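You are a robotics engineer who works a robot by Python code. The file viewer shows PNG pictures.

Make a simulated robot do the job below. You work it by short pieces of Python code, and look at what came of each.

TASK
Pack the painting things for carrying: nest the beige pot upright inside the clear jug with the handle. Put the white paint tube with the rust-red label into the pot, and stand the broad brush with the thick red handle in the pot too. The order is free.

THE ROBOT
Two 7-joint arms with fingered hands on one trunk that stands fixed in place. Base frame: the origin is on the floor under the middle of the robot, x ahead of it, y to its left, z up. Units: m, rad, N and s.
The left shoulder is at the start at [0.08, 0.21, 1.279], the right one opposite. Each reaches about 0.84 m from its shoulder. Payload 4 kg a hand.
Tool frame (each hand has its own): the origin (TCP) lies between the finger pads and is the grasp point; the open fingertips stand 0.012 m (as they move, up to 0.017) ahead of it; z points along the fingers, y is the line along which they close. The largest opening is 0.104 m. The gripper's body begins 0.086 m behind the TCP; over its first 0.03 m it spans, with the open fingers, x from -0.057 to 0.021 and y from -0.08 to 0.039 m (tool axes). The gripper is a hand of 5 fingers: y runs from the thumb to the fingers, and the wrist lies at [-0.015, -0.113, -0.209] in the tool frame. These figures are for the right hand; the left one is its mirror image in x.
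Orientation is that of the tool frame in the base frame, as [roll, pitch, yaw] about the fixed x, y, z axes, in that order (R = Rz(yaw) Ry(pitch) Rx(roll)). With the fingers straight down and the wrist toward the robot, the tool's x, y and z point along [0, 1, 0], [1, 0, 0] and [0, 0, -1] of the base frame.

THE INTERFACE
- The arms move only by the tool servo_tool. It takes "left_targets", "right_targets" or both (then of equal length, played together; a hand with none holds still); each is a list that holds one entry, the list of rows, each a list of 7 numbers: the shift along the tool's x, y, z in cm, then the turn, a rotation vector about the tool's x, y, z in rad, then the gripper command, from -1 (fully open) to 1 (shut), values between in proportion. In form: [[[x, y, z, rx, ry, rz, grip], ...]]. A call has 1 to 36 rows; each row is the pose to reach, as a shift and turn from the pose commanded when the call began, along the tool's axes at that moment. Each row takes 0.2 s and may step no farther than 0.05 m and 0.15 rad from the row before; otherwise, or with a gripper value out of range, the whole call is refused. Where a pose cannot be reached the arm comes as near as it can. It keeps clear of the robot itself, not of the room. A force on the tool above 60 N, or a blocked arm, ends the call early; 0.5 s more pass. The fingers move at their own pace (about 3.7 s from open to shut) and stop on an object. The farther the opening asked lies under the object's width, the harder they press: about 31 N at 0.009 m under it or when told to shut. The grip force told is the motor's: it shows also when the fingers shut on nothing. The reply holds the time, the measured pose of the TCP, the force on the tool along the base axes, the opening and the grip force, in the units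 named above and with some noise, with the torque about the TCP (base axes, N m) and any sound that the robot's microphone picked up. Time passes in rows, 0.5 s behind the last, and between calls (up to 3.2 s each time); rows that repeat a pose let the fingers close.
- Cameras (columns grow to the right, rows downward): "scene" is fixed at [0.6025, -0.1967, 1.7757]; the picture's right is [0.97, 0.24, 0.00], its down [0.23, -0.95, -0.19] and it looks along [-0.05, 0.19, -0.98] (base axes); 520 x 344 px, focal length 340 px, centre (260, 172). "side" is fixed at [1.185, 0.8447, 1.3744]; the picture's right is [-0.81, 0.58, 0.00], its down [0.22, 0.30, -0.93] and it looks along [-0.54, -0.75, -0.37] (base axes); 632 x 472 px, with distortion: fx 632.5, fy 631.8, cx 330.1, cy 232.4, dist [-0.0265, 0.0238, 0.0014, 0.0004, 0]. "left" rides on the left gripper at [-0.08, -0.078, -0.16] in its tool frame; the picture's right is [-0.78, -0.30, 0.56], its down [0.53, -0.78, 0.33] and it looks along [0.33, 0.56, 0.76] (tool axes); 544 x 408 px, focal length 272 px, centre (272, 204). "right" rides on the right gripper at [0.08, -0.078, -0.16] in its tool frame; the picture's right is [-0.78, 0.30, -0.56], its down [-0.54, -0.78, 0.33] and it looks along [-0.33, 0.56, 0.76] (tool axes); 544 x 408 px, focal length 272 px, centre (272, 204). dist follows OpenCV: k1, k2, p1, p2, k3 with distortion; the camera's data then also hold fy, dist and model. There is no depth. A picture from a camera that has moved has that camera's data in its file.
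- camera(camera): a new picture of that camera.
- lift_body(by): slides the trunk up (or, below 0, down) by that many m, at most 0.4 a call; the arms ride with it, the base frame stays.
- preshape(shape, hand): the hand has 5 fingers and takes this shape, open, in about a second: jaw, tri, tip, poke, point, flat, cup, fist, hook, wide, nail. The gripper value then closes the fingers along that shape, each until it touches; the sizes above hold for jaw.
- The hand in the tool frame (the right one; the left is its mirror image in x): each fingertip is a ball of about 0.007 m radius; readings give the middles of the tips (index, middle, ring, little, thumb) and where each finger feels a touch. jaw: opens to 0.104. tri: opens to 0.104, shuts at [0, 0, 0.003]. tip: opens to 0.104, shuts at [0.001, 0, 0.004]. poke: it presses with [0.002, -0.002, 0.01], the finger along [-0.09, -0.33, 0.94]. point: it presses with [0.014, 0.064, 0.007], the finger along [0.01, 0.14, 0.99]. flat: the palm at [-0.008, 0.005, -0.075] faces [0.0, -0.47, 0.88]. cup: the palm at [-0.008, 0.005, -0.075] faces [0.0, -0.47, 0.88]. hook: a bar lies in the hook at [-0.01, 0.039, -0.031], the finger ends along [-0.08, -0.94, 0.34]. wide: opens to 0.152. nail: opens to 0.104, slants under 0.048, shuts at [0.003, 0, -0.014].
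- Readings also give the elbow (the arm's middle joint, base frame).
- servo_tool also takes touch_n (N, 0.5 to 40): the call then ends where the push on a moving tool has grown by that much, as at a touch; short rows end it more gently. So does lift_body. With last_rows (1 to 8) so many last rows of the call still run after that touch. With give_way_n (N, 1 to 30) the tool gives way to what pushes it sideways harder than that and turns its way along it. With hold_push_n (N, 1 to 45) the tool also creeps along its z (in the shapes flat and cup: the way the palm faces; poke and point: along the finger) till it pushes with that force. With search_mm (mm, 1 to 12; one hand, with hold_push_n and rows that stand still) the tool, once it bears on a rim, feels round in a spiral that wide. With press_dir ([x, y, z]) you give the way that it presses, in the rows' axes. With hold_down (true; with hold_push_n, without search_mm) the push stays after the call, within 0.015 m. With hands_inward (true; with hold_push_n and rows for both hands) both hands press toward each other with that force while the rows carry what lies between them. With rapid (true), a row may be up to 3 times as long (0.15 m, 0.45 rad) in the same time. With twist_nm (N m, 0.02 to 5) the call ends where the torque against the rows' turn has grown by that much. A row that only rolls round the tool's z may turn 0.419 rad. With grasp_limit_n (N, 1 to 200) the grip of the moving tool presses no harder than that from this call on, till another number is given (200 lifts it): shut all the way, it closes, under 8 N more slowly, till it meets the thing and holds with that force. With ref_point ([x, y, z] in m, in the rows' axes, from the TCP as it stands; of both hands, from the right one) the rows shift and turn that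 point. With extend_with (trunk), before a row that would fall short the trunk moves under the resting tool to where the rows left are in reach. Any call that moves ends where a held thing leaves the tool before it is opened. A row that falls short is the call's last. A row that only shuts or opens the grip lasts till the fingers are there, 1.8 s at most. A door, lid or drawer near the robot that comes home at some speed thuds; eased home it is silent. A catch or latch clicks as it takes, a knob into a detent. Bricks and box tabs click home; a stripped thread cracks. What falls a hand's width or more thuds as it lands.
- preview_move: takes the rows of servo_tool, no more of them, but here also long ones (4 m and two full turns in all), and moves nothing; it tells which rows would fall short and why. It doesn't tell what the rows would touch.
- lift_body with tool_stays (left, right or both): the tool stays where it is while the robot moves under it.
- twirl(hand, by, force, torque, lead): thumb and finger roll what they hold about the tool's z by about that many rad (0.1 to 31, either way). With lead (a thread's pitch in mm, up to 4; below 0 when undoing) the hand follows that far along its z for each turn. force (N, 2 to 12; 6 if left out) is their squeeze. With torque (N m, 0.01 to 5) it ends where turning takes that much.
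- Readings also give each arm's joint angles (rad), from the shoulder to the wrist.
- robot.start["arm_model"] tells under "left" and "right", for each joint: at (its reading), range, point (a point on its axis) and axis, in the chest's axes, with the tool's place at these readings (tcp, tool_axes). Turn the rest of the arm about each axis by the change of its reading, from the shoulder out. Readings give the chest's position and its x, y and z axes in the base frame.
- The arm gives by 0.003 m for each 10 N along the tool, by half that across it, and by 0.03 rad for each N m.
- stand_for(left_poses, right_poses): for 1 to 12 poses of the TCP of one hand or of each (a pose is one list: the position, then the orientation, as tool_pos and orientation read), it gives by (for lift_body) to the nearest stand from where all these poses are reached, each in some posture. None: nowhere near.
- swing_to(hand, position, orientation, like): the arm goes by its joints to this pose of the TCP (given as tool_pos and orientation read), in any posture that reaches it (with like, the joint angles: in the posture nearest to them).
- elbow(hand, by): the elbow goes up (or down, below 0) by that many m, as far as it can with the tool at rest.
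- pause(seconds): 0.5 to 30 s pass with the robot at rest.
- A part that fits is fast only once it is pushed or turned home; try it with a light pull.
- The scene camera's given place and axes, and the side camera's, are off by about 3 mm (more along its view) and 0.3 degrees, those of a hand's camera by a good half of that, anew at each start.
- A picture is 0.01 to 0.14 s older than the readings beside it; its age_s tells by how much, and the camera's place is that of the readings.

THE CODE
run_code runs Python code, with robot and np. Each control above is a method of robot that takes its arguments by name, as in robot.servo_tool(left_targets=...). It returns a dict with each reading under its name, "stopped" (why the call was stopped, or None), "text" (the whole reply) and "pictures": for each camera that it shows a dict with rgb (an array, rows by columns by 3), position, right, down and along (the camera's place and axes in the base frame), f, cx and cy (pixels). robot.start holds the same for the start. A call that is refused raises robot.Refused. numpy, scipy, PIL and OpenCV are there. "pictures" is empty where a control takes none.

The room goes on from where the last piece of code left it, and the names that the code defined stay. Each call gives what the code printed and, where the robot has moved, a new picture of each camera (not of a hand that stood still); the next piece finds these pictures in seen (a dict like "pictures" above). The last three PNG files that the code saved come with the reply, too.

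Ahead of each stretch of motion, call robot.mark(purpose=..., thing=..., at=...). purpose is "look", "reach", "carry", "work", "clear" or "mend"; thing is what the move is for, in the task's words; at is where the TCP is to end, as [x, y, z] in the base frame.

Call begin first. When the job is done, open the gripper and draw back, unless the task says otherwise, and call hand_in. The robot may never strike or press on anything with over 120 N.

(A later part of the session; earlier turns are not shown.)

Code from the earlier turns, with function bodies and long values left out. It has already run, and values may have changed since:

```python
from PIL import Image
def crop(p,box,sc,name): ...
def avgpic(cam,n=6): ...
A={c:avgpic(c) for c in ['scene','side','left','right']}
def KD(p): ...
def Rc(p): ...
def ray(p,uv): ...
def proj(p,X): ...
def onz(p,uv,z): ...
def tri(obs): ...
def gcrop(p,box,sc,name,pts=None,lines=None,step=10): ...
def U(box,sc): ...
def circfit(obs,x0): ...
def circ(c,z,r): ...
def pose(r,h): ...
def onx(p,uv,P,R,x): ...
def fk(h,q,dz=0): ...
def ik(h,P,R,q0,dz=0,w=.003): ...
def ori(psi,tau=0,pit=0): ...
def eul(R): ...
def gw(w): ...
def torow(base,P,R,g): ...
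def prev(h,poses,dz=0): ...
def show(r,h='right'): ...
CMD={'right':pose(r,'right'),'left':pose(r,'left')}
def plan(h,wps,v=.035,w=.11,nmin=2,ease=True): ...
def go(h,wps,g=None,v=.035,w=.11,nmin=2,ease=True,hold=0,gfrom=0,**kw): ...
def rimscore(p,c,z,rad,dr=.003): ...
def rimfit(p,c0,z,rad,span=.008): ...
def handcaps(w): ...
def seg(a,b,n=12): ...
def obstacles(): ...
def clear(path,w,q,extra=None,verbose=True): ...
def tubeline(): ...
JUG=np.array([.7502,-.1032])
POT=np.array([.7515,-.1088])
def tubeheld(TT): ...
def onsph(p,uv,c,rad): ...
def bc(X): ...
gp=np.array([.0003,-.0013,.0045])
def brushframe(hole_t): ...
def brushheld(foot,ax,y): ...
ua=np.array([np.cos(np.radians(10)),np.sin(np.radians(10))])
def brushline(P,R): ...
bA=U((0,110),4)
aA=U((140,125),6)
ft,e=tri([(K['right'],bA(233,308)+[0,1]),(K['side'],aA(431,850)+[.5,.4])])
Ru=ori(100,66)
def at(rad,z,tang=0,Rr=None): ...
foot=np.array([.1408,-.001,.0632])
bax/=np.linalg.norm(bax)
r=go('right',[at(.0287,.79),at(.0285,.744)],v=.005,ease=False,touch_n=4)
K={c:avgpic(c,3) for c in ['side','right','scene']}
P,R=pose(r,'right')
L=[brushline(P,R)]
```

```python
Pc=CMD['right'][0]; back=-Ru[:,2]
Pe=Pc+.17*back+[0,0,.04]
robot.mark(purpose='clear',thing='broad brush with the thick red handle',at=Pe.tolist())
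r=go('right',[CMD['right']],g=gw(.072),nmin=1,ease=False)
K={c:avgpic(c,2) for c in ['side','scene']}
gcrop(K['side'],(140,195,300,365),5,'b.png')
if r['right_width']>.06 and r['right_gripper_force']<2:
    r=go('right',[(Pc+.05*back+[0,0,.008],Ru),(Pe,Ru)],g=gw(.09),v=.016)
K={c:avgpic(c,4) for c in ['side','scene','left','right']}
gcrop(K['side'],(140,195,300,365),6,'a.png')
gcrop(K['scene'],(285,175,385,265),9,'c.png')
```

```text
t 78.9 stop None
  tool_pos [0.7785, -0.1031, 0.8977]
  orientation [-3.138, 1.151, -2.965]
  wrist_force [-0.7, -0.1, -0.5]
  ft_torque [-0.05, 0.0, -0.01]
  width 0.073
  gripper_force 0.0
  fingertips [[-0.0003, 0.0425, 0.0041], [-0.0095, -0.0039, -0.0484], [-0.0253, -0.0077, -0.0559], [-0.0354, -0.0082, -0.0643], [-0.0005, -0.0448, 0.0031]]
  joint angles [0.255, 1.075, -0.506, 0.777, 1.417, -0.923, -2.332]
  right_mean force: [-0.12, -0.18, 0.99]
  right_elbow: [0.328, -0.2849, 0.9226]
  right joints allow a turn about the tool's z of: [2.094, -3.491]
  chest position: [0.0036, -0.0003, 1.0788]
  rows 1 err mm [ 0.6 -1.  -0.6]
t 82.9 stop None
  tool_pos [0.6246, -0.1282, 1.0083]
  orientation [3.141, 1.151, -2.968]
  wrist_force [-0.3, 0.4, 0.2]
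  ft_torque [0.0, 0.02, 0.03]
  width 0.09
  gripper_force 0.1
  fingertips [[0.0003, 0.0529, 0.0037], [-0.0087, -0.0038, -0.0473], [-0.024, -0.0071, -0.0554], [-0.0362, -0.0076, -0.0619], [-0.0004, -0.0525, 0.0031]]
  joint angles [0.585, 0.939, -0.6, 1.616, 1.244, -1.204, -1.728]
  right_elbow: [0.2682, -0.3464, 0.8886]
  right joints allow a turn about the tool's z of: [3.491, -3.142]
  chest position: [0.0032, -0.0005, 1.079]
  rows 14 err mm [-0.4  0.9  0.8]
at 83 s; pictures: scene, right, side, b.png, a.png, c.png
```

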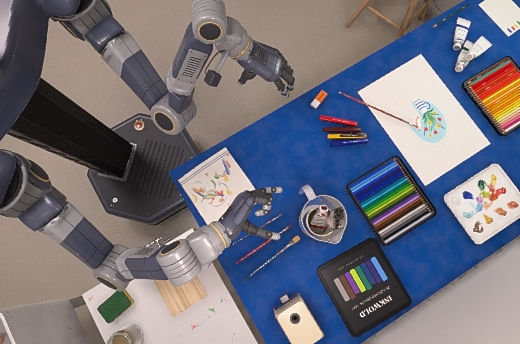

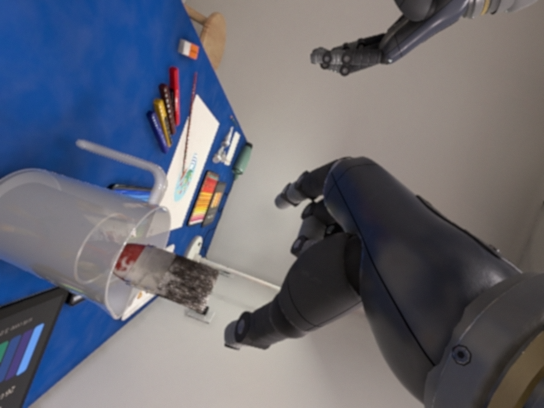

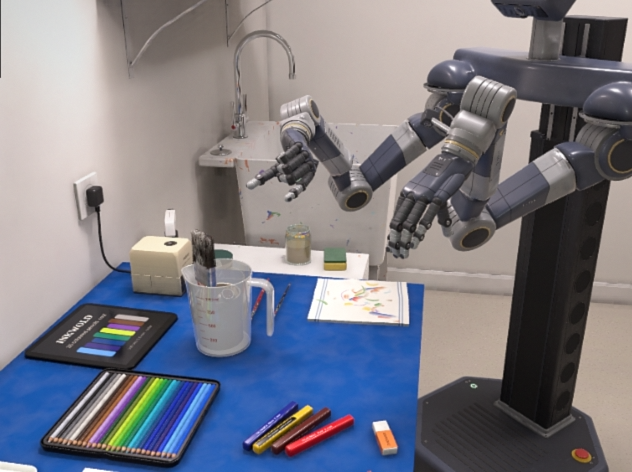

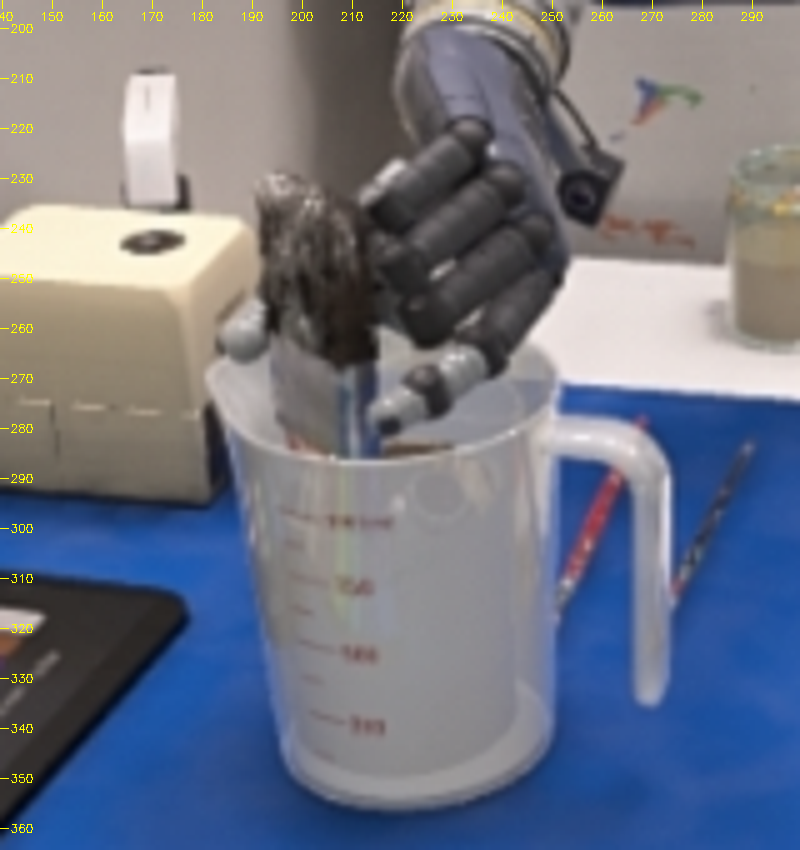

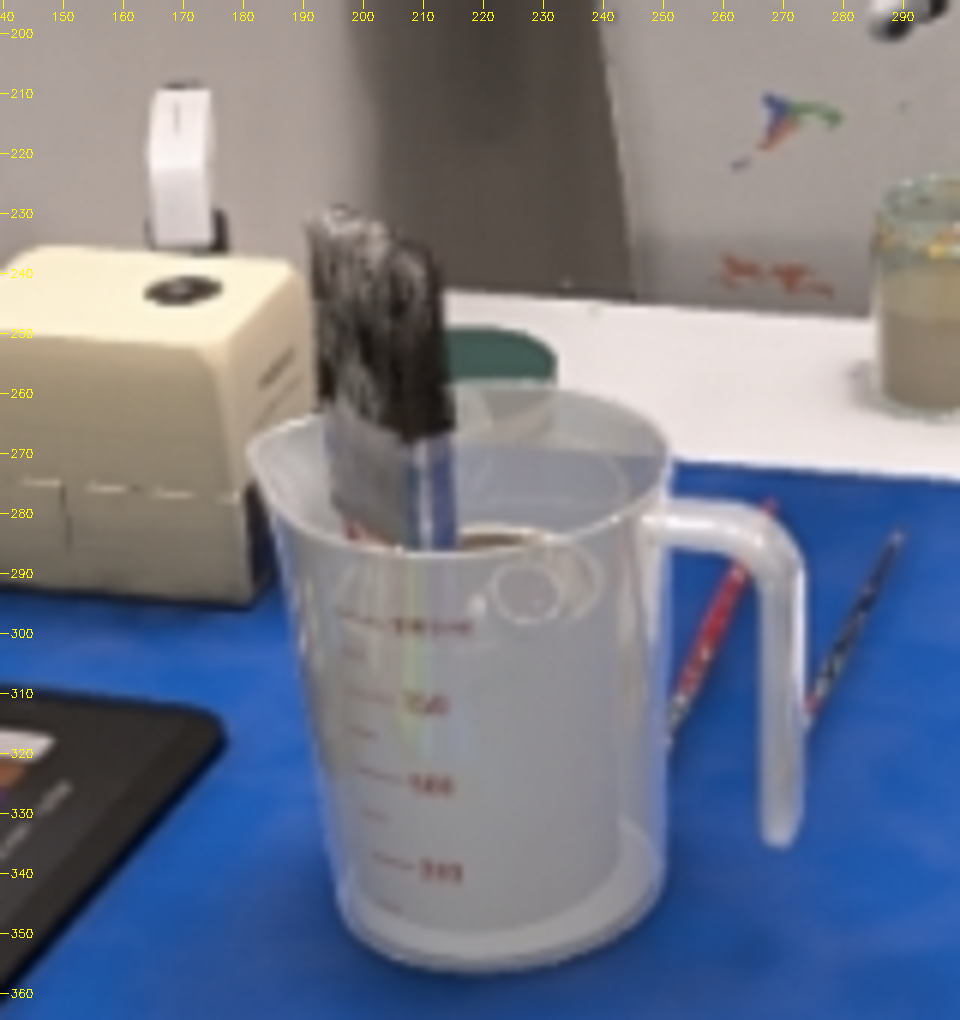

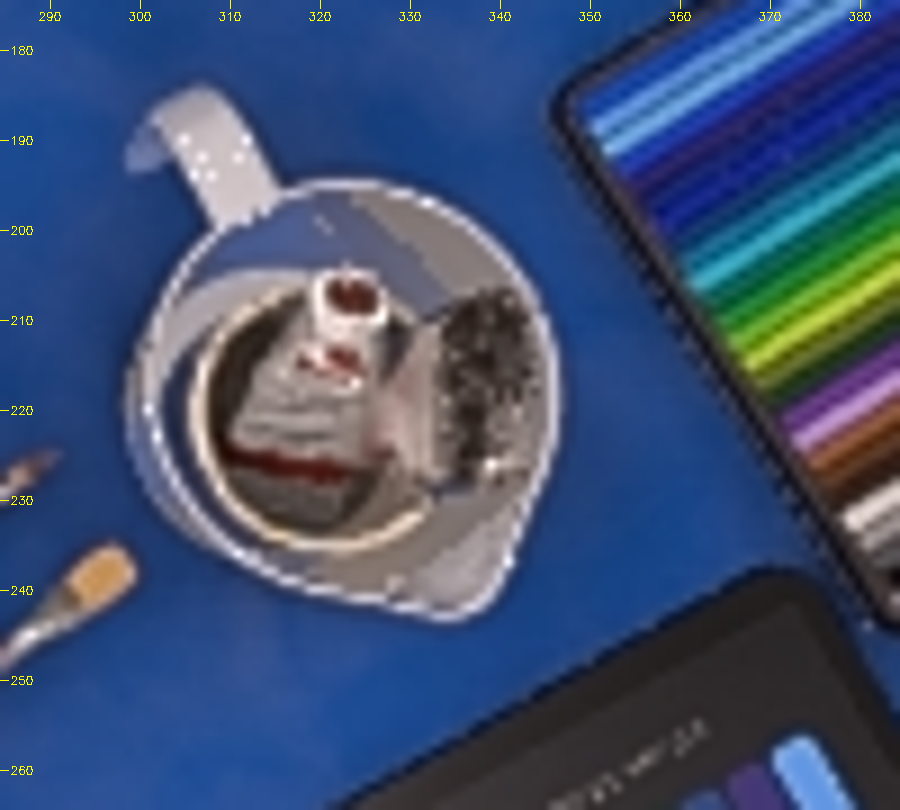

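```python
for c,n in(('scene','a.png'),('side','b.png')):
    a=A[c]['rgb'].astype(float); b=K[c]['rgb'].astype(float); b*=np.median(a/(b+1e-3))
    Image.fromarray(np.clip(np.abs(a-b).max(2)*3,0,255).astype(np.uint8)).resize((a.shape[1]*2,a.shape[0]*2)).save(n)
print('pot',rimfit(K['scene'],POT,.842,.0388),'jug',rimfit(K['scene'],JUG,.8855,.058))
```

```text
pot (array([ 0.7515, -0.1093]), np.float64(18.0)) jug (array([ 0.7497, -0.1032]), np.float64(25.0))
at 83 s; pictures: a.png, b.png
```

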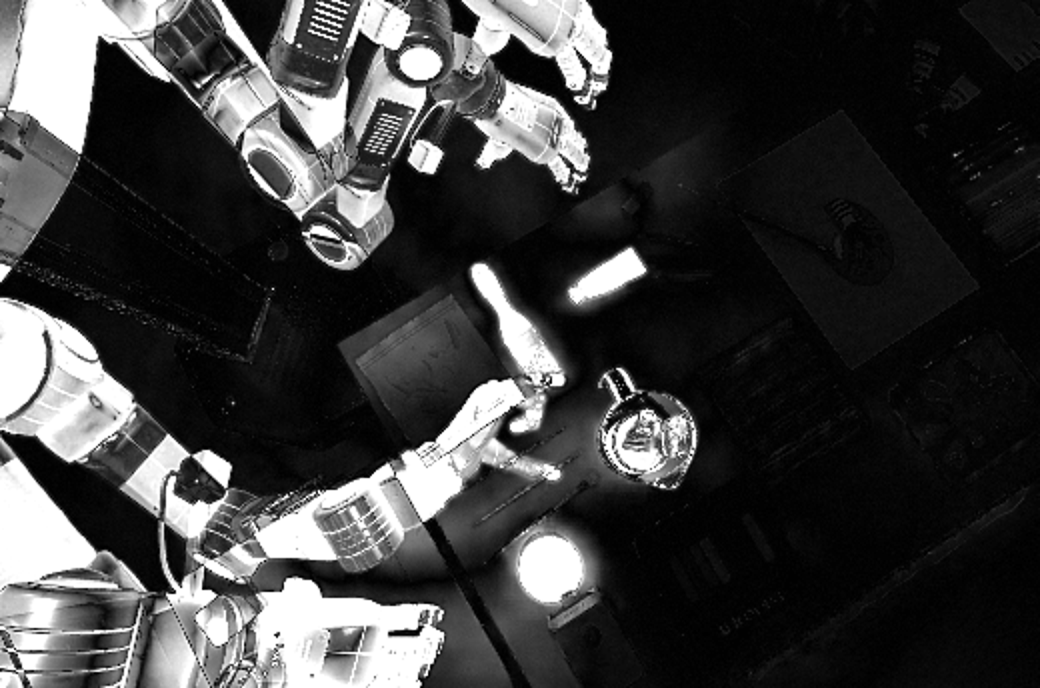

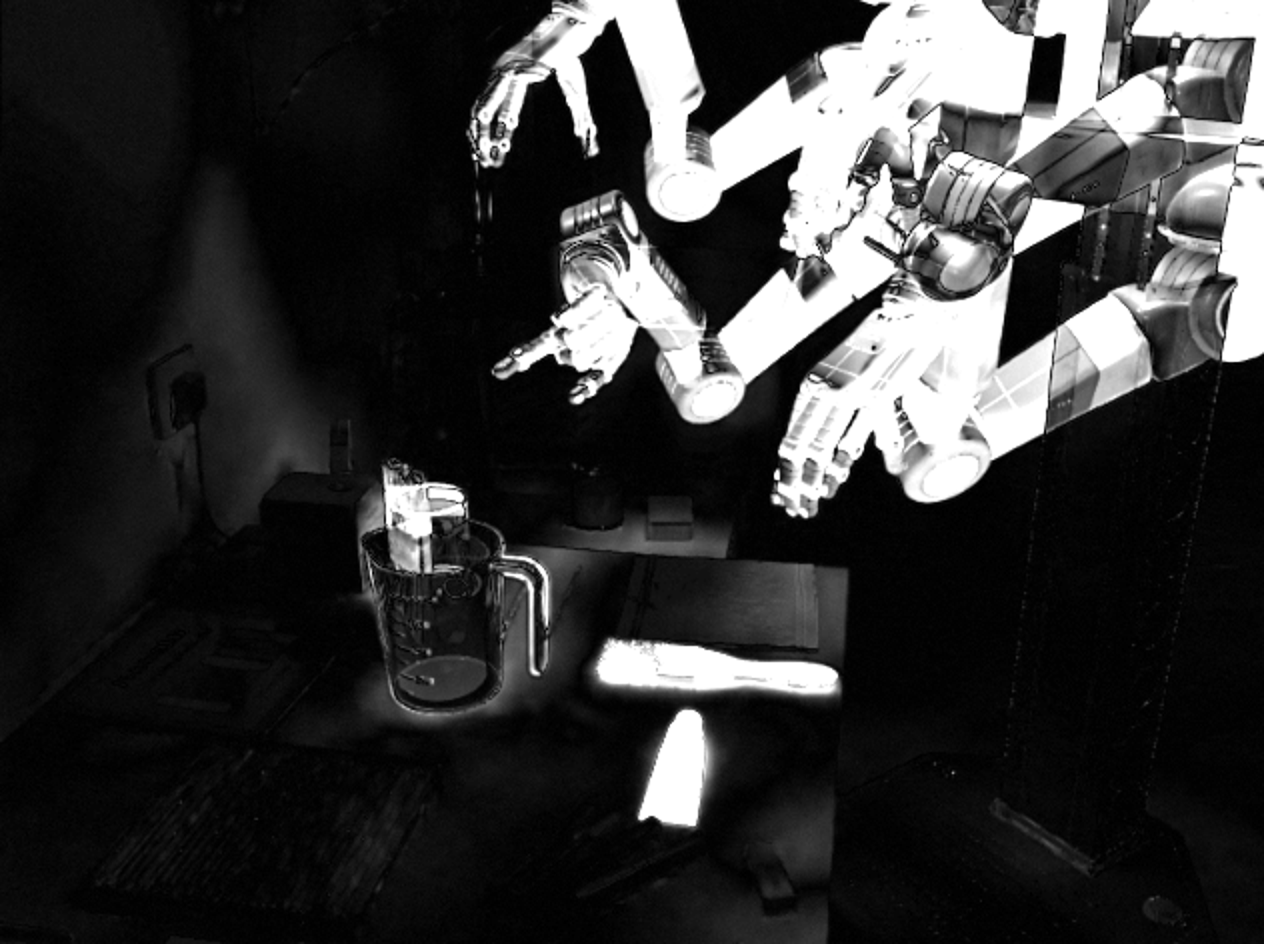

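Request:
hand_in()

```text
Handed in.
```

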